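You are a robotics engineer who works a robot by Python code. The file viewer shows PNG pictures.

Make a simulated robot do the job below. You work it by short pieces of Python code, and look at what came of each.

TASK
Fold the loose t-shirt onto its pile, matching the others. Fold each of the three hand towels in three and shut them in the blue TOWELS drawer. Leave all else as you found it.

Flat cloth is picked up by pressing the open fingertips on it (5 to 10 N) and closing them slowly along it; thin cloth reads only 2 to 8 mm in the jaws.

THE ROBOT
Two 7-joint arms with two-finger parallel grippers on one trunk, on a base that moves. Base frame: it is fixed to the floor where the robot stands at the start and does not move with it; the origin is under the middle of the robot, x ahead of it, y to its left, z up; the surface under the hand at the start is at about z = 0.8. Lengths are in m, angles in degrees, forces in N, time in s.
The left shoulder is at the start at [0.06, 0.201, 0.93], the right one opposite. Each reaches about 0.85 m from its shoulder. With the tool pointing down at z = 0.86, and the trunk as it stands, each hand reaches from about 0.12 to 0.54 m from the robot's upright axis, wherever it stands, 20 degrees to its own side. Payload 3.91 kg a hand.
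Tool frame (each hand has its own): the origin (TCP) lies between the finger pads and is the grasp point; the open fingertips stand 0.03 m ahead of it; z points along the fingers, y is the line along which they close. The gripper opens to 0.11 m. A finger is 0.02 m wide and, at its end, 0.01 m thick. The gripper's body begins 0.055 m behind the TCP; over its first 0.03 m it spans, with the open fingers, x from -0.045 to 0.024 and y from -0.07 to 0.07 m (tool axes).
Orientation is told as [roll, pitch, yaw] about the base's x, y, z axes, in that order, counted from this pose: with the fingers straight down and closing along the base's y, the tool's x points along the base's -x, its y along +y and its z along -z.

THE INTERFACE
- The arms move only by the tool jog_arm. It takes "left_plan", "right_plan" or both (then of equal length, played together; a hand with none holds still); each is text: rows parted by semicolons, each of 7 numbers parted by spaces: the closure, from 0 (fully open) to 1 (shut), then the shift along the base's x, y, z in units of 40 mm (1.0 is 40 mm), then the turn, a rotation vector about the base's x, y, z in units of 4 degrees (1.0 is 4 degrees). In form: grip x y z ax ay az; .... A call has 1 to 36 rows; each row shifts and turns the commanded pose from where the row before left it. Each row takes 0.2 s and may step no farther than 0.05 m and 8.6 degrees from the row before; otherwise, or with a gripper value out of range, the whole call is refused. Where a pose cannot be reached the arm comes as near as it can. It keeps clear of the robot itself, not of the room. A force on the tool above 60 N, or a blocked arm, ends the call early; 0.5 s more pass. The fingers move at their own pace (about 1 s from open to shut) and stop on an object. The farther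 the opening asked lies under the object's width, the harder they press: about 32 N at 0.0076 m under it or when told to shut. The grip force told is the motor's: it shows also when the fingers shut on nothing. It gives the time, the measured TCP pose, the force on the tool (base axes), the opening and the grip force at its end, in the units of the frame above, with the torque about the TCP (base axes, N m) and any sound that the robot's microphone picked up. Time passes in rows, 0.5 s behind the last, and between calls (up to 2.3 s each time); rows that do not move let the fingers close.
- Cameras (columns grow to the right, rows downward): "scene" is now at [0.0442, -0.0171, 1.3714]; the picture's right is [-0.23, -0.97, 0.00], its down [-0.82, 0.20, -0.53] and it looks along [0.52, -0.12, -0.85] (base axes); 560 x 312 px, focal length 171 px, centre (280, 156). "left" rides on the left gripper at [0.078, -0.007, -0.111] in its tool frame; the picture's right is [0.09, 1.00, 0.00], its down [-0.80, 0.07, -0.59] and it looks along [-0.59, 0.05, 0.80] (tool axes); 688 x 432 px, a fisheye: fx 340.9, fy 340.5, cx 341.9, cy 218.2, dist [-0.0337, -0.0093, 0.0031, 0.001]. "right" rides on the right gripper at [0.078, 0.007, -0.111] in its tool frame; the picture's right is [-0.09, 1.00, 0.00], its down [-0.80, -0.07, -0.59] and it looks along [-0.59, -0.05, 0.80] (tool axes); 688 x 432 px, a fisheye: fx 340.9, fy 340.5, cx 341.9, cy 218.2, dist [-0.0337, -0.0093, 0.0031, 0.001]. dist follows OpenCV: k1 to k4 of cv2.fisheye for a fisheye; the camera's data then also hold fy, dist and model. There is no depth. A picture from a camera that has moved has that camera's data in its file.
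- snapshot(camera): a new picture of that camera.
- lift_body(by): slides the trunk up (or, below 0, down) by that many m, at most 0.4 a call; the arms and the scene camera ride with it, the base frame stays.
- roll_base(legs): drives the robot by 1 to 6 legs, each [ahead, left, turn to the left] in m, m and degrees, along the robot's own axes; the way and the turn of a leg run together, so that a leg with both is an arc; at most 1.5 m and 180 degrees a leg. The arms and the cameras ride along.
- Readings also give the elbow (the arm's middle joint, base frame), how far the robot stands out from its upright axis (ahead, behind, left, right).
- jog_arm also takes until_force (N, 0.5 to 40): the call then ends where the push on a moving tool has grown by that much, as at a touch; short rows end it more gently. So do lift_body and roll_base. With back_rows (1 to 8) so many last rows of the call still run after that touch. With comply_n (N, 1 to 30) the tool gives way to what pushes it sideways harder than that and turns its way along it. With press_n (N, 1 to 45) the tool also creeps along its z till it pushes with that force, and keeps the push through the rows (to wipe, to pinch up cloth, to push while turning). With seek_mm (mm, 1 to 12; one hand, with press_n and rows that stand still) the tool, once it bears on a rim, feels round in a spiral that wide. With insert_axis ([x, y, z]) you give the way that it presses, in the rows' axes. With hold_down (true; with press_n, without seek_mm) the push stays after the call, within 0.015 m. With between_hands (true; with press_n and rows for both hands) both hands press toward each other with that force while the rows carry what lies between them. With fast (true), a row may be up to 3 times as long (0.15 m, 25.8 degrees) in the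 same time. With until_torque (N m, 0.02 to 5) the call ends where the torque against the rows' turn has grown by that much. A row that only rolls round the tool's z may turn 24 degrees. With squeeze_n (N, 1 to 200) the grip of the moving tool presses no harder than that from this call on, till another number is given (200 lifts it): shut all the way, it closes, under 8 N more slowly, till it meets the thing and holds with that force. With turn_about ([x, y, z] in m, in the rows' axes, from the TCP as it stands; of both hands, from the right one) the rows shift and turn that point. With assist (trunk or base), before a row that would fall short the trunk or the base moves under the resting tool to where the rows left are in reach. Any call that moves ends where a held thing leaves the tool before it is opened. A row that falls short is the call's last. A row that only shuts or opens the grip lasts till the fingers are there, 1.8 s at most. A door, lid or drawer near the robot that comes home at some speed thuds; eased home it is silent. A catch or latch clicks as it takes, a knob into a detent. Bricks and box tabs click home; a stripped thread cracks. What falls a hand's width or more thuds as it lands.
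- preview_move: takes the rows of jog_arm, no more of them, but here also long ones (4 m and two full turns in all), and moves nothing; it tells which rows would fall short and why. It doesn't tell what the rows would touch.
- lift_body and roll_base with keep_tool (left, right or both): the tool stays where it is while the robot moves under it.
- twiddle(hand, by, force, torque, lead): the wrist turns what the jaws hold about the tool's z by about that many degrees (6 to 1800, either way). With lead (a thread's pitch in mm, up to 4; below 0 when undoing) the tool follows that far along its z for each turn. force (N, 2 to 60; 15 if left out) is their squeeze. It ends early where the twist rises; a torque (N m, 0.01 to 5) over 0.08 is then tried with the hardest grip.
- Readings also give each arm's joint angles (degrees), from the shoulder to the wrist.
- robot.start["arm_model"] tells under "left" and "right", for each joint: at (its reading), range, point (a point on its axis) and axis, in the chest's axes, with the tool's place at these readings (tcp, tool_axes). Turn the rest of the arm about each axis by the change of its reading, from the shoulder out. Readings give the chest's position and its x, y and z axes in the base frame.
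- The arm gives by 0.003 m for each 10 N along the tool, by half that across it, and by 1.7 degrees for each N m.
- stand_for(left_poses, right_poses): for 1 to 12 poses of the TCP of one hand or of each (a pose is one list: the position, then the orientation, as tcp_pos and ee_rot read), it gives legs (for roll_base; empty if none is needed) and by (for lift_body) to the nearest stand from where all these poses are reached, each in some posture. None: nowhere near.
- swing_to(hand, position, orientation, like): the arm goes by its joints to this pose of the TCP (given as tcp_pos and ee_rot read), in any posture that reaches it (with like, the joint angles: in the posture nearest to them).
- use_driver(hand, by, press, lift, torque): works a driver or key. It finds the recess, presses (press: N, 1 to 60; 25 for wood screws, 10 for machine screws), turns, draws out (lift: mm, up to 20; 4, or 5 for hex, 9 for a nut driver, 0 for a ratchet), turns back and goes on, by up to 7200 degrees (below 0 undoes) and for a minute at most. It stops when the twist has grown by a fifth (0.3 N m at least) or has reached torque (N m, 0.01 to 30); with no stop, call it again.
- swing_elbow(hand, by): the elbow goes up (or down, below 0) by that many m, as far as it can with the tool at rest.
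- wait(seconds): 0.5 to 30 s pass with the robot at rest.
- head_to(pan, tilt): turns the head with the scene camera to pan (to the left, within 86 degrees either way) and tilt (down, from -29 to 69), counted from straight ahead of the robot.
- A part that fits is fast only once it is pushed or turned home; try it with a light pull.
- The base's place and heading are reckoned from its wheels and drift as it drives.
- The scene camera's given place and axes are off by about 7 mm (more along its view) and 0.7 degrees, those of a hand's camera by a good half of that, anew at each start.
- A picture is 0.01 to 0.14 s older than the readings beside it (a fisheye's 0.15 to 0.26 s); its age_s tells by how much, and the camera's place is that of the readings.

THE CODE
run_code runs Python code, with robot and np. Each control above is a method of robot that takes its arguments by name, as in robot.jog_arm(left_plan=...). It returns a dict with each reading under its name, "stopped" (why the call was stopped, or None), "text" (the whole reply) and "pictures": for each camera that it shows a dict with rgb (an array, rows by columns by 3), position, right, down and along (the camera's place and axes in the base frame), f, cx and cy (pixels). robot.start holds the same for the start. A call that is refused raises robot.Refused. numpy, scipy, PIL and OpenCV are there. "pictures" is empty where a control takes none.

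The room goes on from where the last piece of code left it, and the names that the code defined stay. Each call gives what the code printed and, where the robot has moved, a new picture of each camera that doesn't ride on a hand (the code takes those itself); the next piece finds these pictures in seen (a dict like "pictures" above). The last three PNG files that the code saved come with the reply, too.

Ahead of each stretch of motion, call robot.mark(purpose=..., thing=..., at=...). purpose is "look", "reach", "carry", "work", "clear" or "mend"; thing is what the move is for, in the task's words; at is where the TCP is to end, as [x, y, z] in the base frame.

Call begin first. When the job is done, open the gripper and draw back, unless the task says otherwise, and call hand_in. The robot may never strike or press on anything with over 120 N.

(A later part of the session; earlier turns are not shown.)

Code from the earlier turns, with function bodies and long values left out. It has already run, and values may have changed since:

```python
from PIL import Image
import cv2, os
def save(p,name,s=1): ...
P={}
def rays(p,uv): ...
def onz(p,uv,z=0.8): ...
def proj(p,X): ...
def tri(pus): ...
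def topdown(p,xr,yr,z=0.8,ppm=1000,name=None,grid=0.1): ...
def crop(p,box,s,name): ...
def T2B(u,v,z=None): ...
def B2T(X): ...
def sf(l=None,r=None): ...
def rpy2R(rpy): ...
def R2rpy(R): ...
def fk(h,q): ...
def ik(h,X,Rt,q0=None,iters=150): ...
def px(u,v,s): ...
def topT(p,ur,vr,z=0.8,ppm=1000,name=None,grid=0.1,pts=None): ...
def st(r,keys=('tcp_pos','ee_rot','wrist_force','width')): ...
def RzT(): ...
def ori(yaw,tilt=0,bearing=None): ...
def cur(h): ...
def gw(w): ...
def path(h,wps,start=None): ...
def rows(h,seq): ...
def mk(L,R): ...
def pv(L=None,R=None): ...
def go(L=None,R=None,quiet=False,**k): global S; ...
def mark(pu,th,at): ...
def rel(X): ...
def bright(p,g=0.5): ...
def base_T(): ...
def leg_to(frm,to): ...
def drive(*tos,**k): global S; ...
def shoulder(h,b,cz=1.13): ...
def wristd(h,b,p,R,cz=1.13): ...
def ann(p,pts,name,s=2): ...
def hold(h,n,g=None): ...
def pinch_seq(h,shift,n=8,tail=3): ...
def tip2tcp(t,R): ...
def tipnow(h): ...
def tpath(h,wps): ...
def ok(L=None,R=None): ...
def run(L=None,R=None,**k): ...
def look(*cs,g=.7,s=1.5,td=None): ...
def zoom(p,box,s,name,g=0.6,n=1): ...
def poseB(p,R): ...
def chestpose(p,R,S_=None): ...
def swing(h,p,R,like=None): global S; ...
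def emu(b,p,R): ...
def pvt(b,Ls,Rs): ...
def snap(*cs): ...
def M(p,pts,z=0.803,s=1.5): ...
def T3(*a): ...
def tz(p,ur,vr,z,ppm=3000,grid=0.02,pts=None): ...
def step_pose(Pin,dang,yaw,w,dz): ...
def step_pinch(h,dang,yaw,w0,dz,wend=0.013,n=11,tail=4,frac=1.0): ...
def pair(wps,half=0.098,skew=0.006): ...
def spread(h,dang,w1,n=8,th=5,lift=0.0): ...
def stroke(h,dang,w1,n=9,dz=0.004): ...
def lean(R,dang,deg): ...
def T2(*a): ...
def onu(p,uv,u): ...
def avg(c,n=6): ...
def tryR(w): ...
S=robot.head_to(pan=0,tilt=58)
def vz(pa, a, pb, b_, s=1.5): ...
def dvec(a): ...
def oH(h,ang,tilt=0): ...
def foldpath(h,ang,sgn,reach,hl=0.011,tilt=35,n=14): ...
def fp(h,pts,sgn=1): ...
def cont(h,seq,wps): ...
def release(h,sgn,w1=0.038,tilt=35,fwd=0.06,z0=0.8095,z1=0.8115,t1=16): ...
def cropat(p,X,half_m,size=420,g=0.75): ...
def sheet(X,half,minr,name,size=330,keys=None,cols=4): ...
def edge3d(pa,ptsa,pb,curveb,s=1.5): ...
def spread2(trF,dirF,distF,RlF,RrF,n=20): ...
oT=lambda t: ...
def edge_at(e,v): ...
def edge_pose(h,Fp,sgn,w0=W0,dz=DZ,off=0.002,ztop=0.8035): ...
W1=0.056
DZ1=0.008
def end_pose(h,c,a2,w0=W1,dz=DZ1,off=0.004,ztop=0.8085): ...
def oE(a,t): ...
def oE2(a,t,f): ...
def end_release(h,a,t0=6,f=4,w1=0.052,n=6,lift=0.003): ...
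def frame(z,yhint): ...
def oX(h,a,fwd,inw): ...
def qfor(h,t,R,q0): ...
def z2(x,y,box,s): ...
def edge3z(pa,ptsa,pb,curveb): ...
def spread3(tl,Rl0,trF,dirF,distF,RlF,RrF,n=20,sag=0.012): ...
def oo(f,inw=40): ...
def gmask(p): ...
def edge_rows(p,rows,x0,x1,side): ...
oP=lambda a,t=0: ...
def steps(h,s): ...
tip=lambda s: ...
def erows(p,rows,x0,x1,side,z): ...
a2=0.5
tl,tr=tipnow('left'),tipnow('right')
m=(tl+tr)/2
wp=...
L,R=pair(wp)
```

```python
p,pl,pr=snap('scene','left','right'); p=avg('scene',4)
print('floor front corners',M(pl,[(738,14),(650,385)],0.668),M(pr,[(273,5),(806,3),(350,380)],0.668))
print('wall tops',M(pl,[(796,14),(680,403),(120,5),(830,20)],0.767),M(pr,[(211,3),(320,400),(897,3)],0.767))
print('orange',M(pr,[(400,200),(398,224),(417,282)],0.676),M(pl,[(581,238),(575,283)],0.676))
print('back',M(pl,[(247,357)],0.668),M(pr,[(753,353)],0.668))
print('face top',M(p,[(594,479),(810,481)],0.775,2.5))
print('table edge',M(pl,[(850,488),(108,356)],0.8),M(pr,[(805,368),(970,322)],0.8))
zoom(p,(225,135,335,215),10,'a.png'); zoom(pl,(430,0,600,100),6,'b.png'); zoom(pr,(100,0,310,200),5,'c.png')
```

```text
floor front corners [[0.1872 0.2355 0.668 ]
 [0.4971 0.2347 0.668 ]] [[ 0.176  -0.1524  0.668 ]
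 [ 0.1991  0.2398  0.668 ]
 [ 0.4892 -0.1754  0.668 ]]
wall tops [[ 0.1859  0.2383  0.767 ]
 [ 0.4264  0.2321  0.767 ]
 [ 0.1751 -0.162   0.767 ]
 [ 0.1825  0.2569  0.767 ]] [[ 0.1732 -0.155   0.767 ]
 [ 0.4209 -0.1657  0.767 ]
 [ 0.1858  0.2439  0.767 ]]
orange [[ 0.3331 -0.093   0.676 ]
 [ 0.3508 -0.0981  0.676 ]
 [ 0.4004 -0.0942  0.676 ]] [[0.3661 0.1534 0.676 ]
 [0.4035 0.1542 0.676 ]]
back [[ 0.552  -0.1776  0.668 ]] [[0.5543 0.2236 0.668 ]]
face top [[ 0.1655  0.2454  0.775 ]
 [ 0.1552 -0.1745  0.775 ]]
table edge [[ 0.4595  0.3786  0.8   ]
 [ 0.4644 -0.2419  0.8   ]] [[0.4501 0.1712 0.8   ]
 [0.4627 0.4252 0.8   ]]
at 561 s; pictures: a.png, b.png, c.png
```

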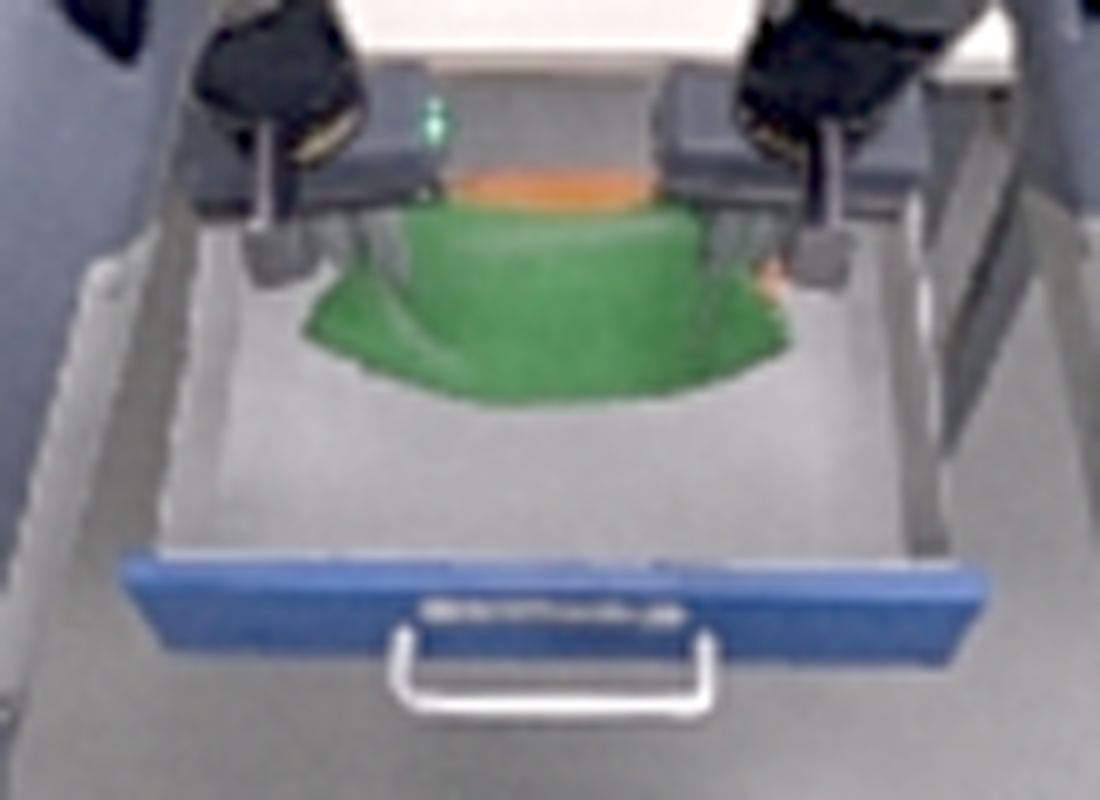

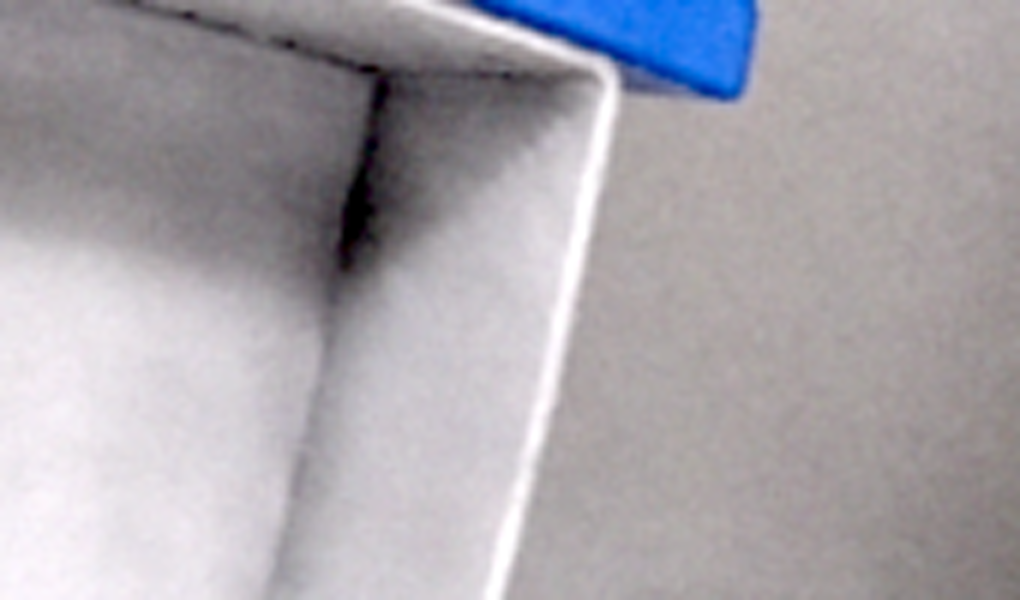

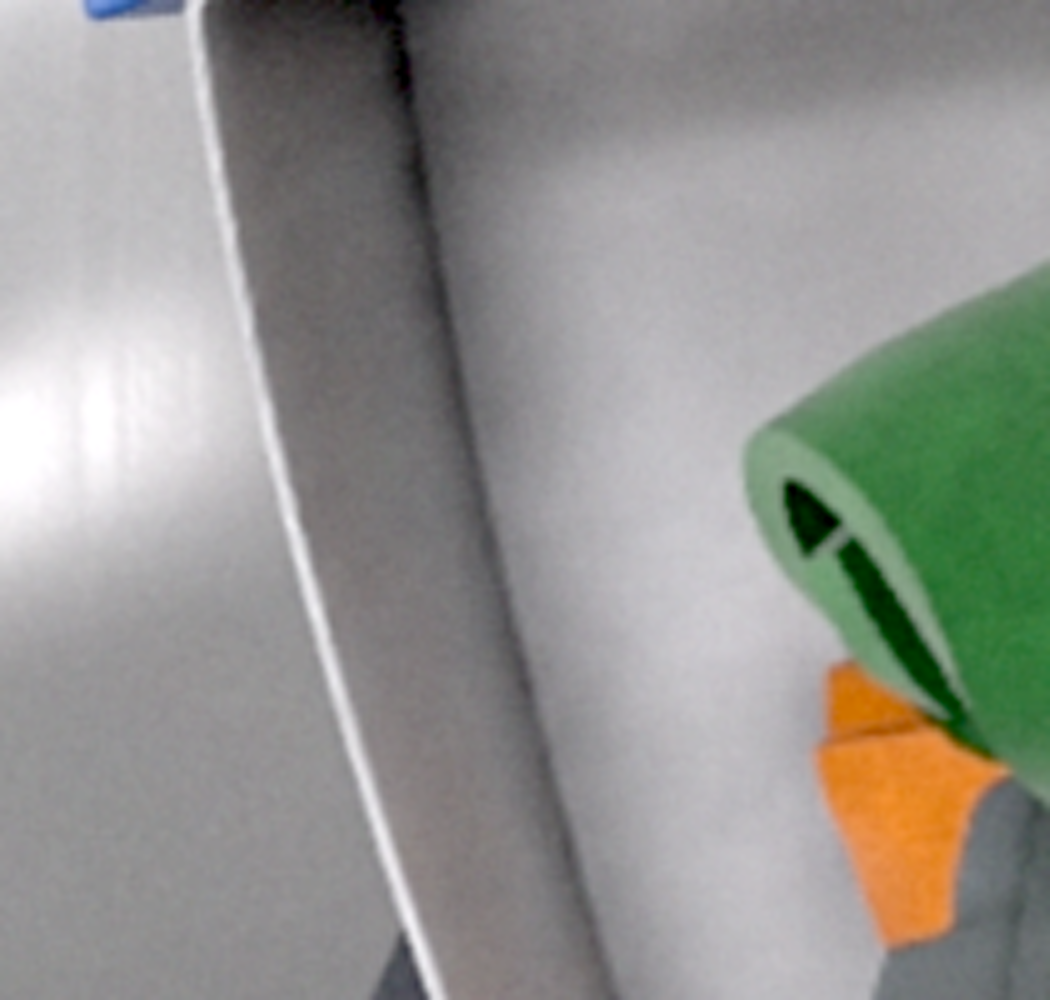

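```python
ad=-1.9
wp=[(9,(0.279,0.038,0.735),90+ad,*oE2(ad,7,4),0.0835),(12,(0.276,0.038,0.708),90+ad,*oE2(ad,6,4),0.0835),(17,(0.258,0.038,0.684),90+ad,*oE2(ad,6,4),0.0845),(19,(0.256,0.038,0.6795),90+ad,*oE2(ad,6,4),0.085)]
L,R=pair(wp); print(steps('left',L),steps('right',R)); ok(L,R)
print([qfor(h,s[-1][0]+0.03*s[-1][1][:,2],s[-1][1],S[h+'_joint angles'])[0] for h,s in (('left',L),('right',R))])
mark('carry','green hand towel',(0.256,0.038,0.71))
go(L,R)
o=look('scene','left','right')
print(tipnow('left'),tipnow('right'))
```

```text
(np.float64(0.0188), np.float64(0.6)) (np.float64(0.0189), np.float64(0.5))
[array([-17.6,  80. , -18.9,  96.8,  50.1,   5.4, -37.6]), array([-16.8,  79.8, -17.1,  97.4,  38.4,   3.5, -24.4])]
t 564.8 stopped None base [-0.1677, 0.0728, -12.2] T [-0.1787  0.0387] chest z 1.1306
  left T [0.2582 0.1263 0.7102] rpyT [-6.4 -4.2 -1.6] F [0.3, -1.6, 3.6] w 0.0103 gf 29.1 q [-16.0, 79.0, -17.0, 97.8, 45.0, 3.6, -33.8]
  right T [ 0.2517 -0.0496  0.71  ] rpyT [ 6.4 -3.9 -1.8] F [1.0, 2.0, 3.4] w 0.0101 gf 28.2 q [-16.1, 79.0, -16.2, 98.2, 34.3, 2.8, -21.1]
  >> ["left joints allow a turn about the tool's z of: [250.0, -230.0]", "right joints allow a turn about the tool's z of: [230.0, -260.0]"]
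[0.2603 0.1229 0.6805] [ 0.2539 -0.0464  0.6803]
at 565 s; pictures: scene, scene.png, left.png, right.png
```

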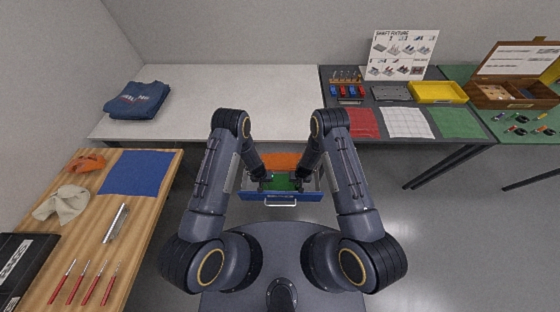

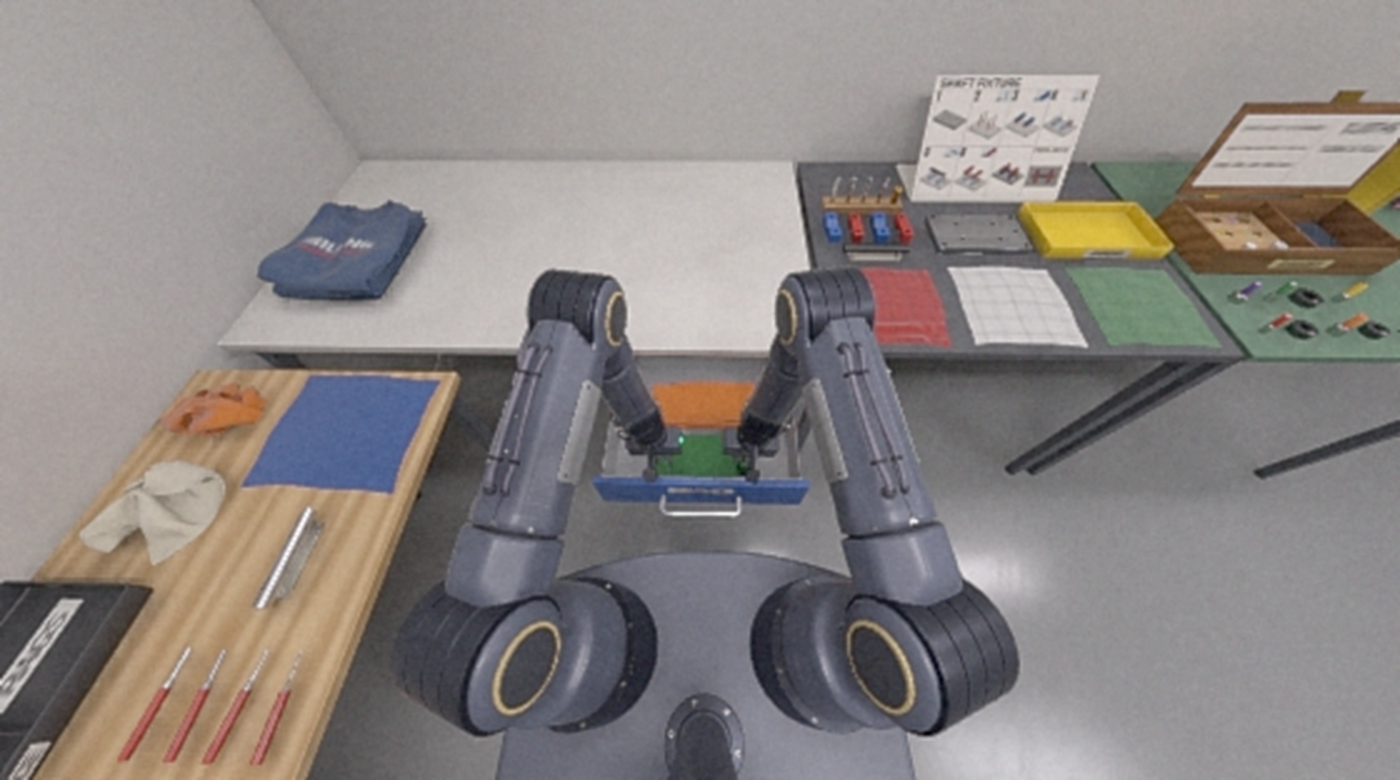

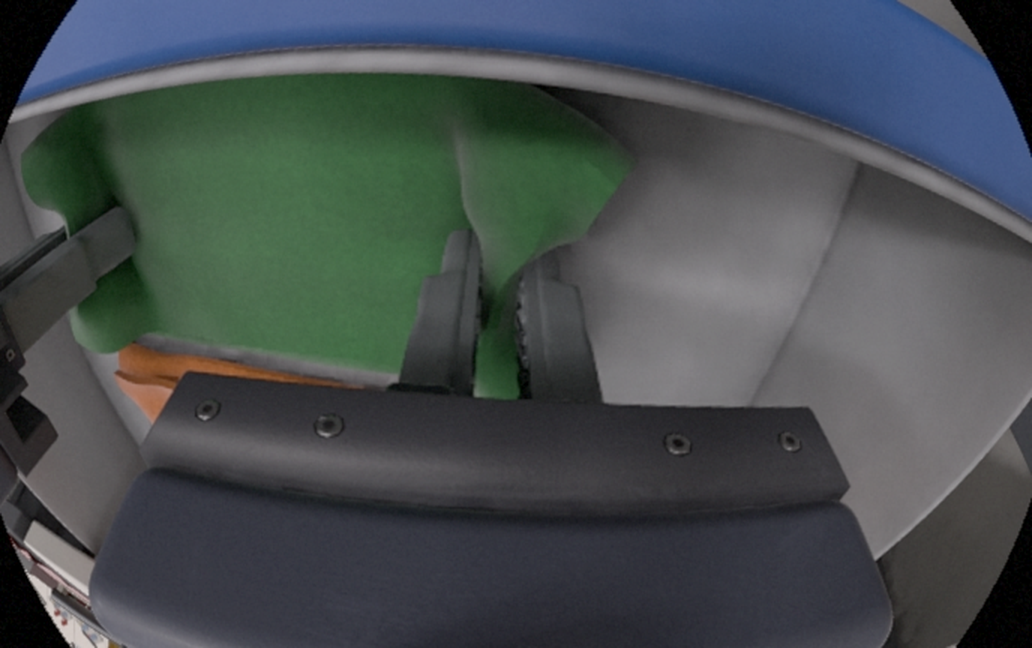

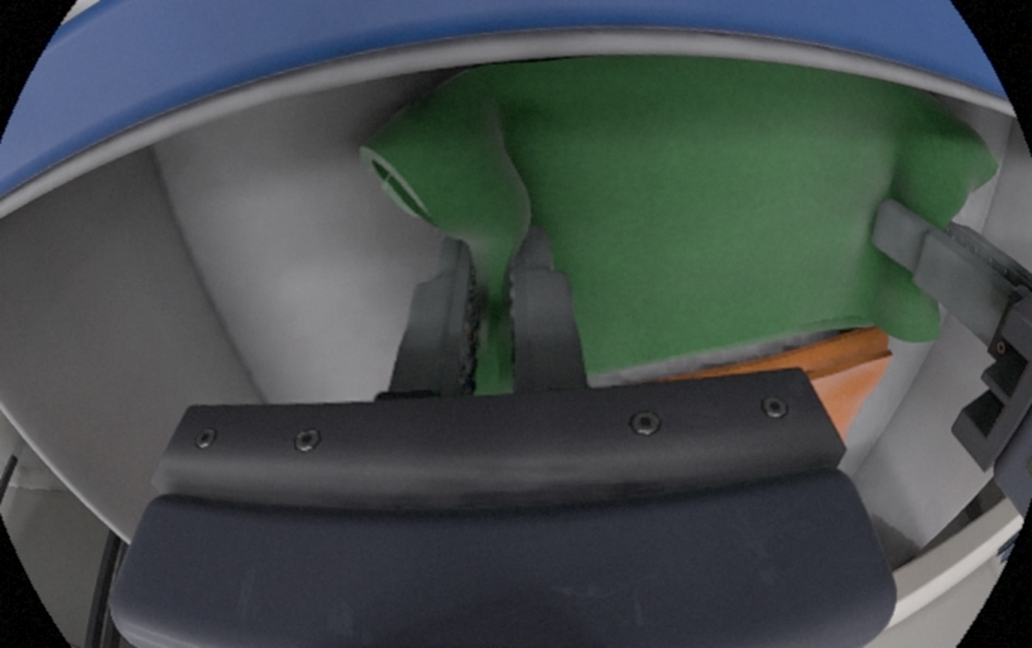

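```python
L=end_release('left',ad); R=end_release('right',ad)
L=cont('left',L,[(3,tip(L)+[0.002,0.002,0.03],None,None),(12,tip(L)+[0.03,0.01,0.215],ori(0),None)])
R=cont('right',R,[(3,tip(R)+[0.002,-0.002,0.03],None,None),(12,tip(R)+[0.03,-0.01,0.215],ori(0),None)])
print(steps('left',L),steps('right',R)); ok(L,R)
mark('clear','green hand towel',(0.29,0.038,0.93))
go(L,R)
o=look('scene','left','right')
```

```text
(np.float64(0.0281), np.float64(1.9)) (np.float64(0.0281), np.float64(1.9))
t 569.4 stopped None base [-0.1677, 0.0728, -12.2] T [-0.1787  0.0387] chest z 1.1303
  left T [0.2905 0.1537 0.9273] rpyT [ 0.5  0.2 -0.2] F [-0.3, 0.5, -0.1] w 0.052 gf 0.2 q [-47.5, 60.9, -52.9, 101.0, 36.5, 43.6, -16.1]
  right T [ 0.2836 -0.0782  0.9274] rpyT [-0.6 -0.1 -0.2] F [0.2, 0.2, 0.1] w 0.0517 gf 0.0 q [-45.0, 57.4, -46.9, 101.7, 28.3, 40.2, -10.5]
  >> ["left joints allow a turn about the tool's z of: [230.0, -10.0]", "right joints allow a turn about the tool's z of: [0.0, -230.0]"]
at 569 s; pictures: scene, scene.png, left.png, right.png
```

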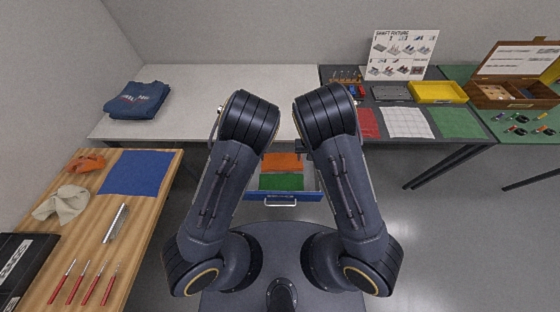

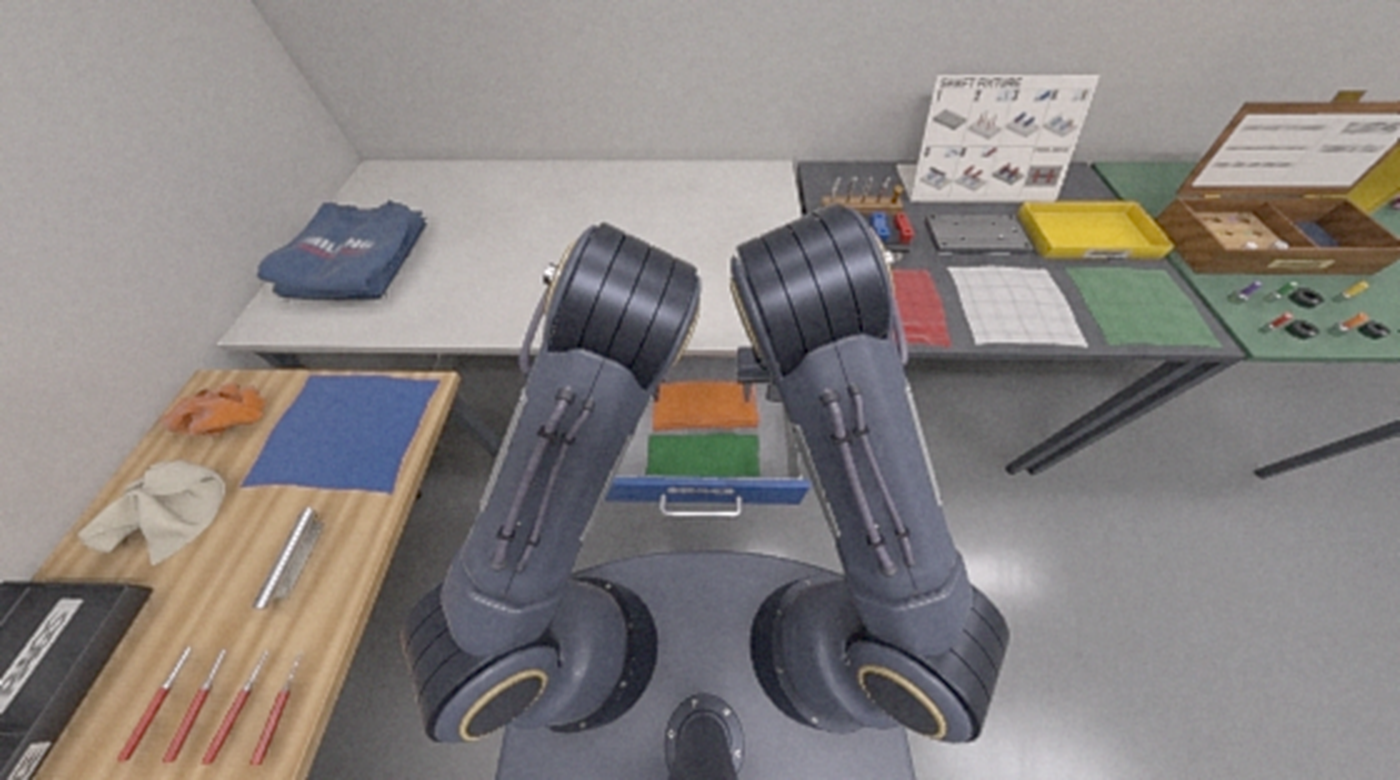

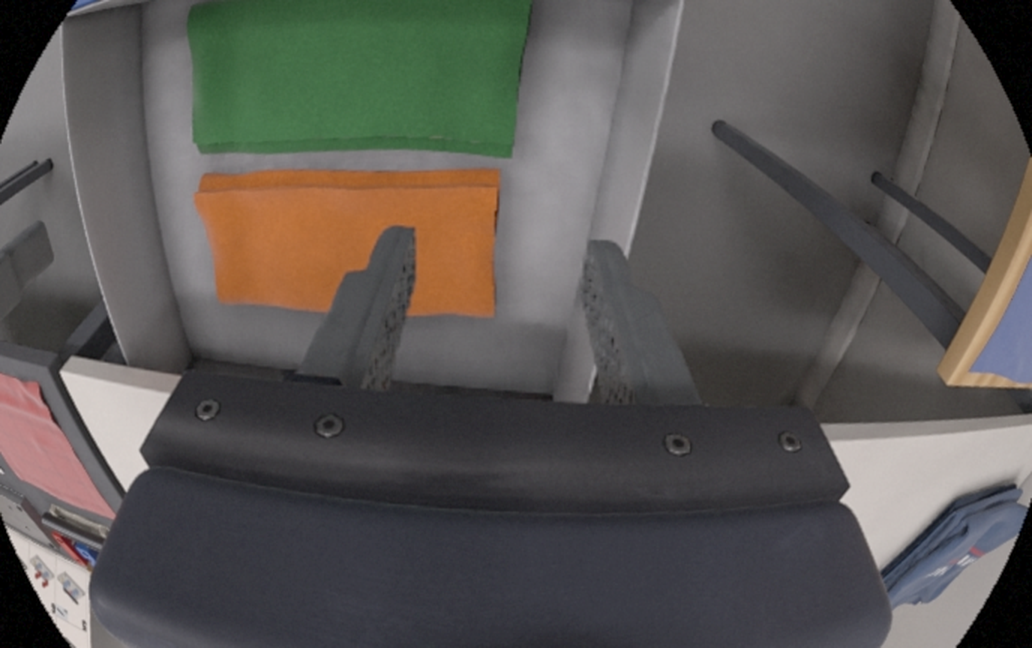

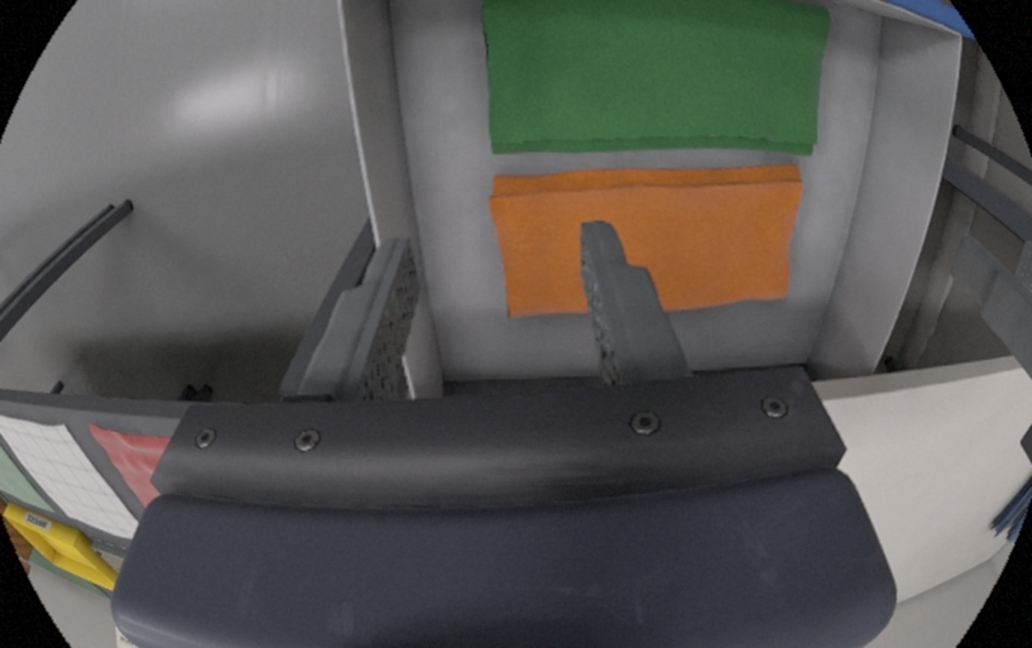

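```python
print(S['text'][S['text'].find('stands out'):][:200])
mark('reach','third hand towel',(0.28,1.05,0.85))
drive((0.15,0.32,0.0))
S=robot.head_to(pan=62,tilt=48); st(S)
p=avg('scene',6); save(bright(p,.7),'scene.png',2.5)
im=tz(p,(0.0,0.5),(0.8,1.25),0.81,ppm=2000,grid=0.05); Image.fromarray(im).save('a.png')
```

```text
stands out: [0.52, 0.29, 0.3, 0.3]
chest position: [-0.164, 0.076, 1.1303]
chest axes: [[0.9777, -0.2098, -0.0023], [0.2098, 0.9778, 0.0], [0.0022, -0.0005, 1.0]]
head pan, tilt: [0.0, 58.0]
t 572.4 stopped None base [0.2133, 0.2968, -12.3] T [0.1513 0.3327] chest z 1.1303
  left T [0.6217 0.4431 0.9267] rpyT [ 0.5  0.3 -0.4] F [-0.6, 0.7, 0.1] w 0.052 gf 0.0 q [-47.5, 61.0, -52.8, 101.0, 36.6, 43.5, -16.1]
  right T [0.6144 0.2113 0.927 ] rpyT [-0.7 -0.1 -0.3] F [0.1, 0.2, 0.4] w 0.0517 gf 0.1 q [-45.0, 57.4, -46.9, 101.7, 28.3, 40.2, -10.5]
t 574.1 stopped None base [0.2132, 0.2968, -12.3] T [0.1512 0.3327] chest z 1.1303
  left T [0.6214 0.4429 0.9269] rpyT [ 0.5  0.2 -0.4] F [-0.4, 0.5, 0.1] w 0.052 gf 0.0 q [-47.5, 61.0, -52.8, 101.0, 36.6, 43.5, -16.1]
  right T [0.614  0.2111 0.9272] rpyT [-0.7 -0.1 -0.3] F [0.1, 0.3, 0.2] w 0.0517 gf 0.0 q [-45.0, 57.4, -46.9, 101.8, 28.3, 40.2, -10.5]
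at 574 s; pictures: scene, scene.png, a.png
```

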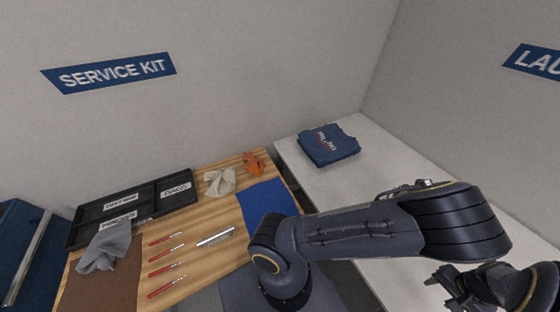

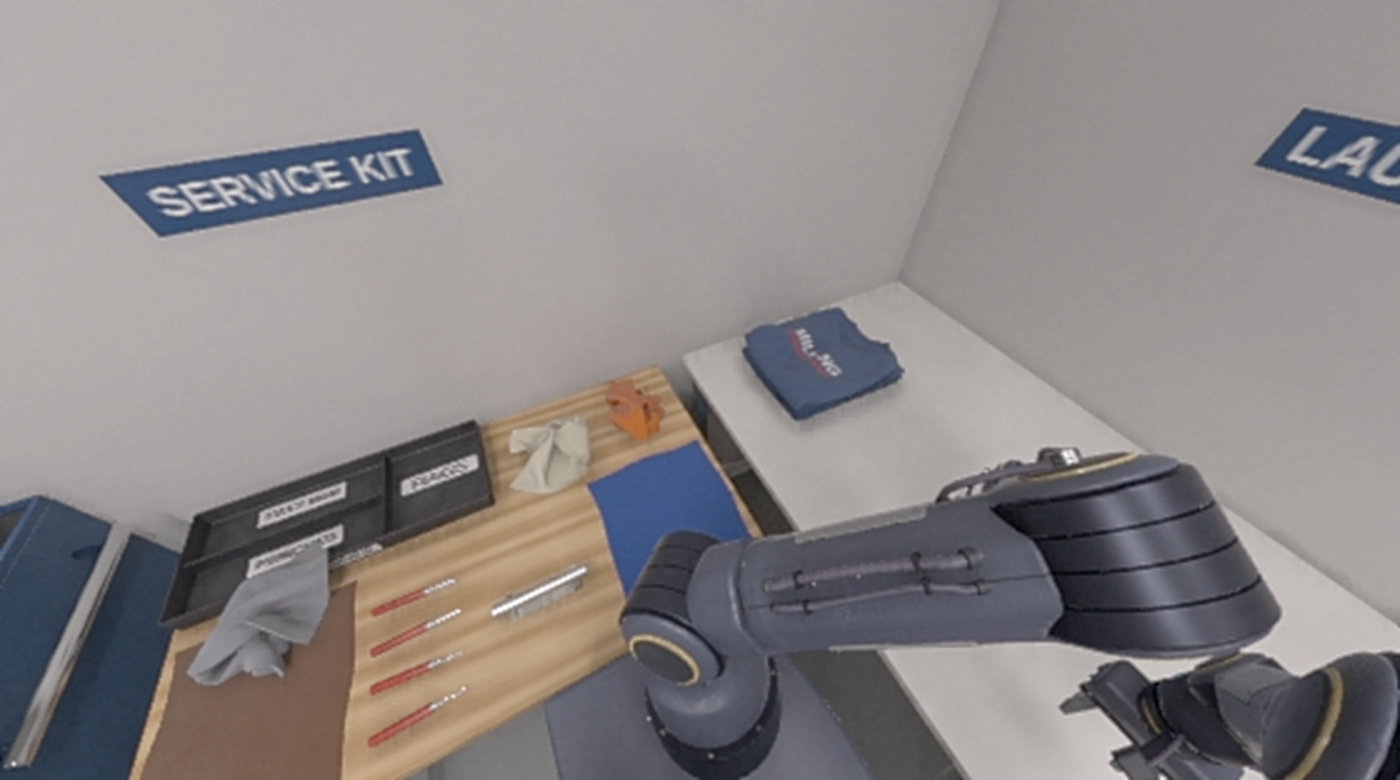

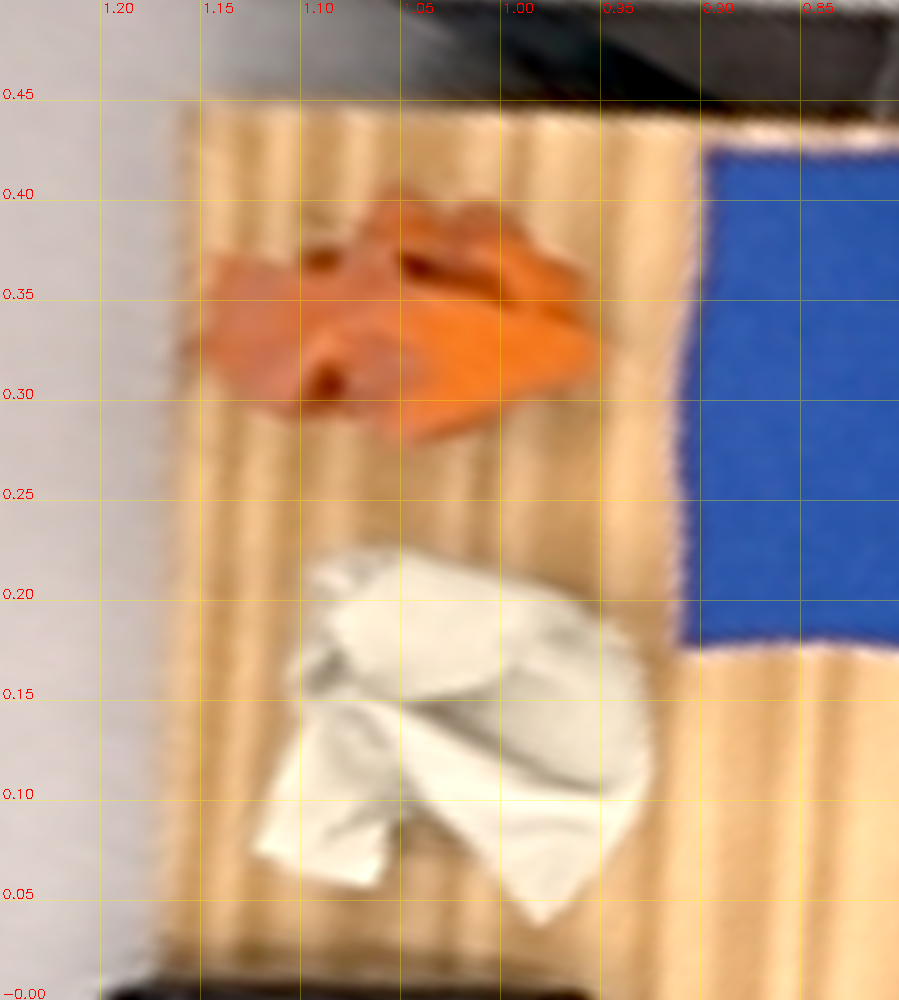

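```python
L=tpath('left',[(6,(0.60,0.62,0.965),ori(28,4),gw(0.052)),(13,(0.47,0.87,0.985),ori(65,8),None),(19,(0.34,0.99,0.955),ori(90,10),gw(0.05))])
print(steps('left',L)); ok(L,None)
mark('reach','third hand towel',(0.34,0.99,0.985))
go(L,None)
pl=avg('left',3); P['h1']=pl; save(bright(pl,.7),'left.png',1.5)
```

```text
(np.float64(0.0443), np.float64(5.3))
t 579.4 stopped None base [0.2132, 0.2968, -12.3] T [0.1512 0.3327] chest z 1.1309
  left T [0.3398 0.9849 0.9845] rpyT [ 0.1 -9.8 90. ] F [-0.4, 0.8, 0.1] w 0.049 gf 0.1 q [22.6, 36.9, -75.0, 95.9, 46.0, 47.4, -17.4]
  right T [0.614  0.2122 0.9273] rpyT [-0.7 -0.1 -0.3] F [0.0, 0.2, 0.1] w 0.0517 gf 0.1 q [-44.9, 57.5, -46.8, 101.7, 28.3, 40.1, -10.6]
  >> ["left joints allow a turn about the tool's z of: [200.0, -200.0]"]
at 579 s; pictures: scene, left.png
```

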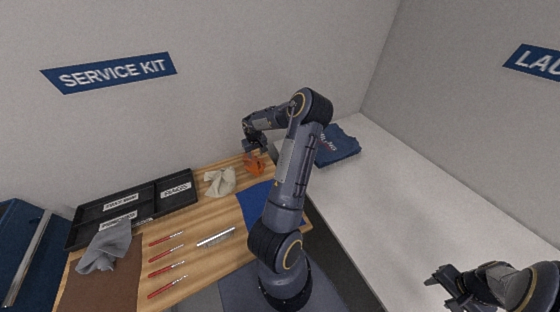

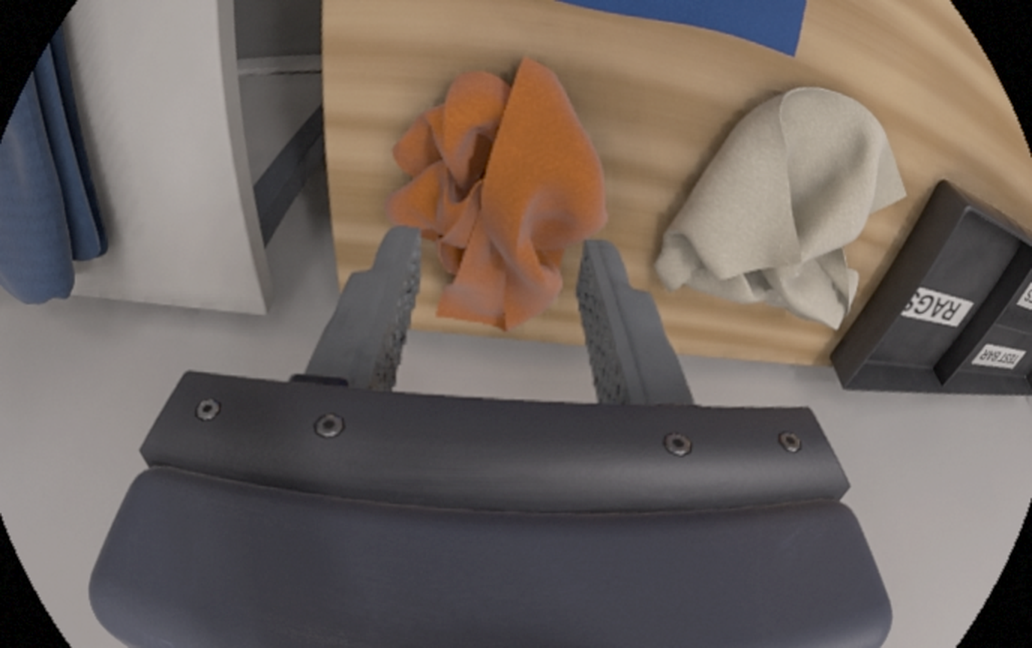

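```python
pl=avg('left',10); P['h1']=pl
zoom(pl,(245,25,425,235),6,'a.png',g=0.8)
zoom(pl,(425,45,615,235),5,'b.png',g=0.8)
print(list(P.keys()))
```

```text
['scene', 'left', 'right', 's2', 's3', 'scene4', 'left4', 'right4', 'left_', 'right_', 'scene_', 'left5', 'right5', 'left6', 'right6', 'leftA', 'rightA', 'leftB', 'rightB', 'sceneB', 'leftC', 'rightC', 'rD0', 'lD0', 'rD1', 'sR', 'sL', 'lD2', 'rD2', 'sD2', 'lT0', 'rT0', 'lF1', 'rF1', 'sF1', 'lO0', 'rO0', 'sO0', 'h1']
at 579 s; pictures: a.png, b.png
```

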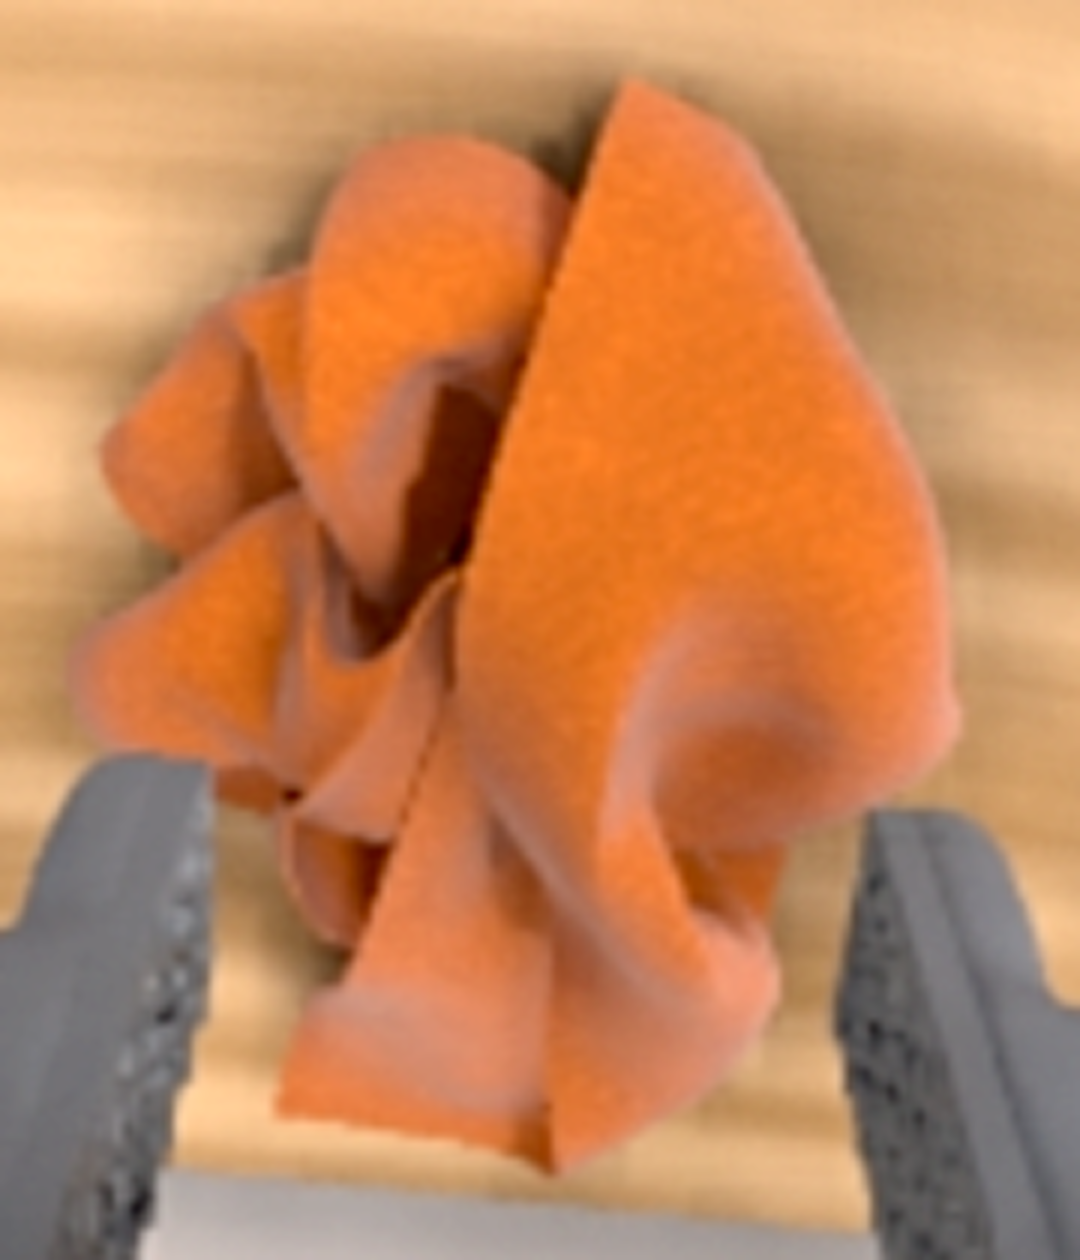

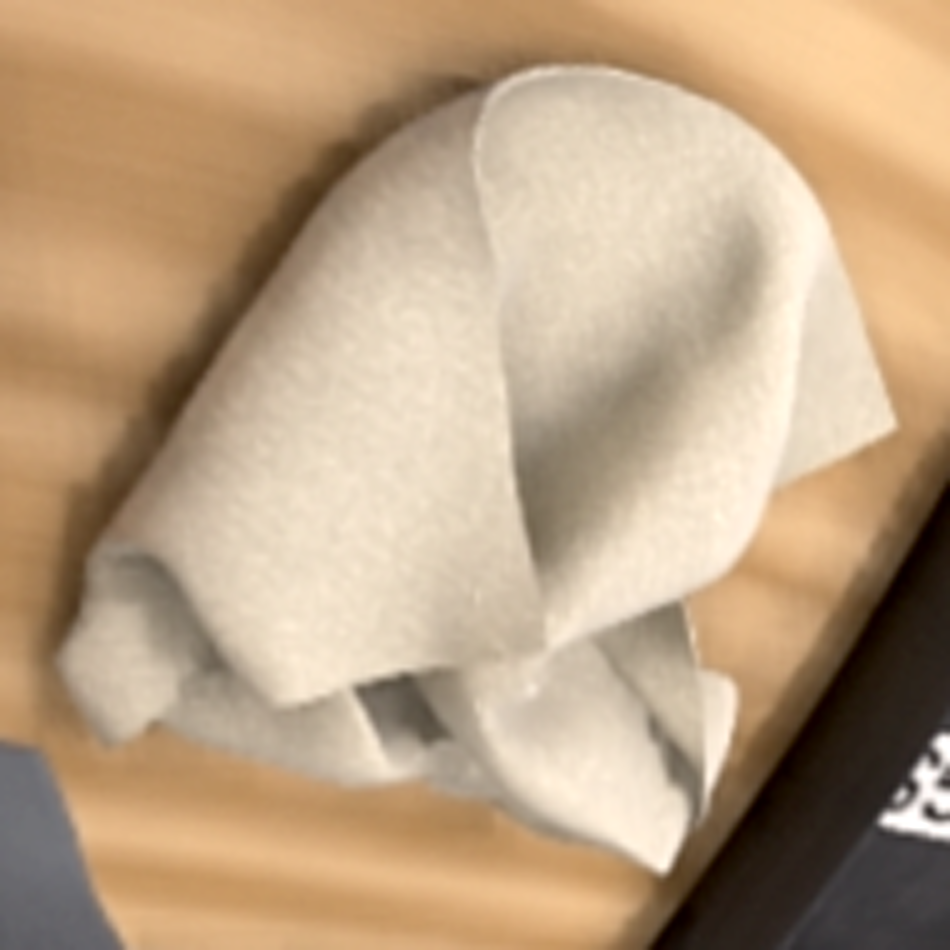

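```python
def sheet(keys,name,cols=2,w=688):
    ims=[]
    for k in keys:
        im=bright(P[k],.7)['rgb']; im=cv2.resize(im,(w,int(w*432/688)),interpolation=cv2.INTER_CUBIC).copy(); cv2.putText(im,k,(8,22),0,0.8,(255,255,0),2); ims.append(im)
    while len(ims)%cols: ims.append(np.zeros_like(ims[0]))
    Image.fromarray(np.vstack([np.hstack(ims[i:i+cols]) for i in range(0,len(ims),cols)])).save(name)
sheet(['scene','s2','s3','scene4','sR','sL'],'a.png')
sheet(['lO0','rO0','sO0','lT0','rT0','sF1'],'b.png')
sheet(['left','right','left4','right4','lF1','rF1'],'c.png')
```

```text
at 579 s; pictures: a.png, b.png, c.png
```

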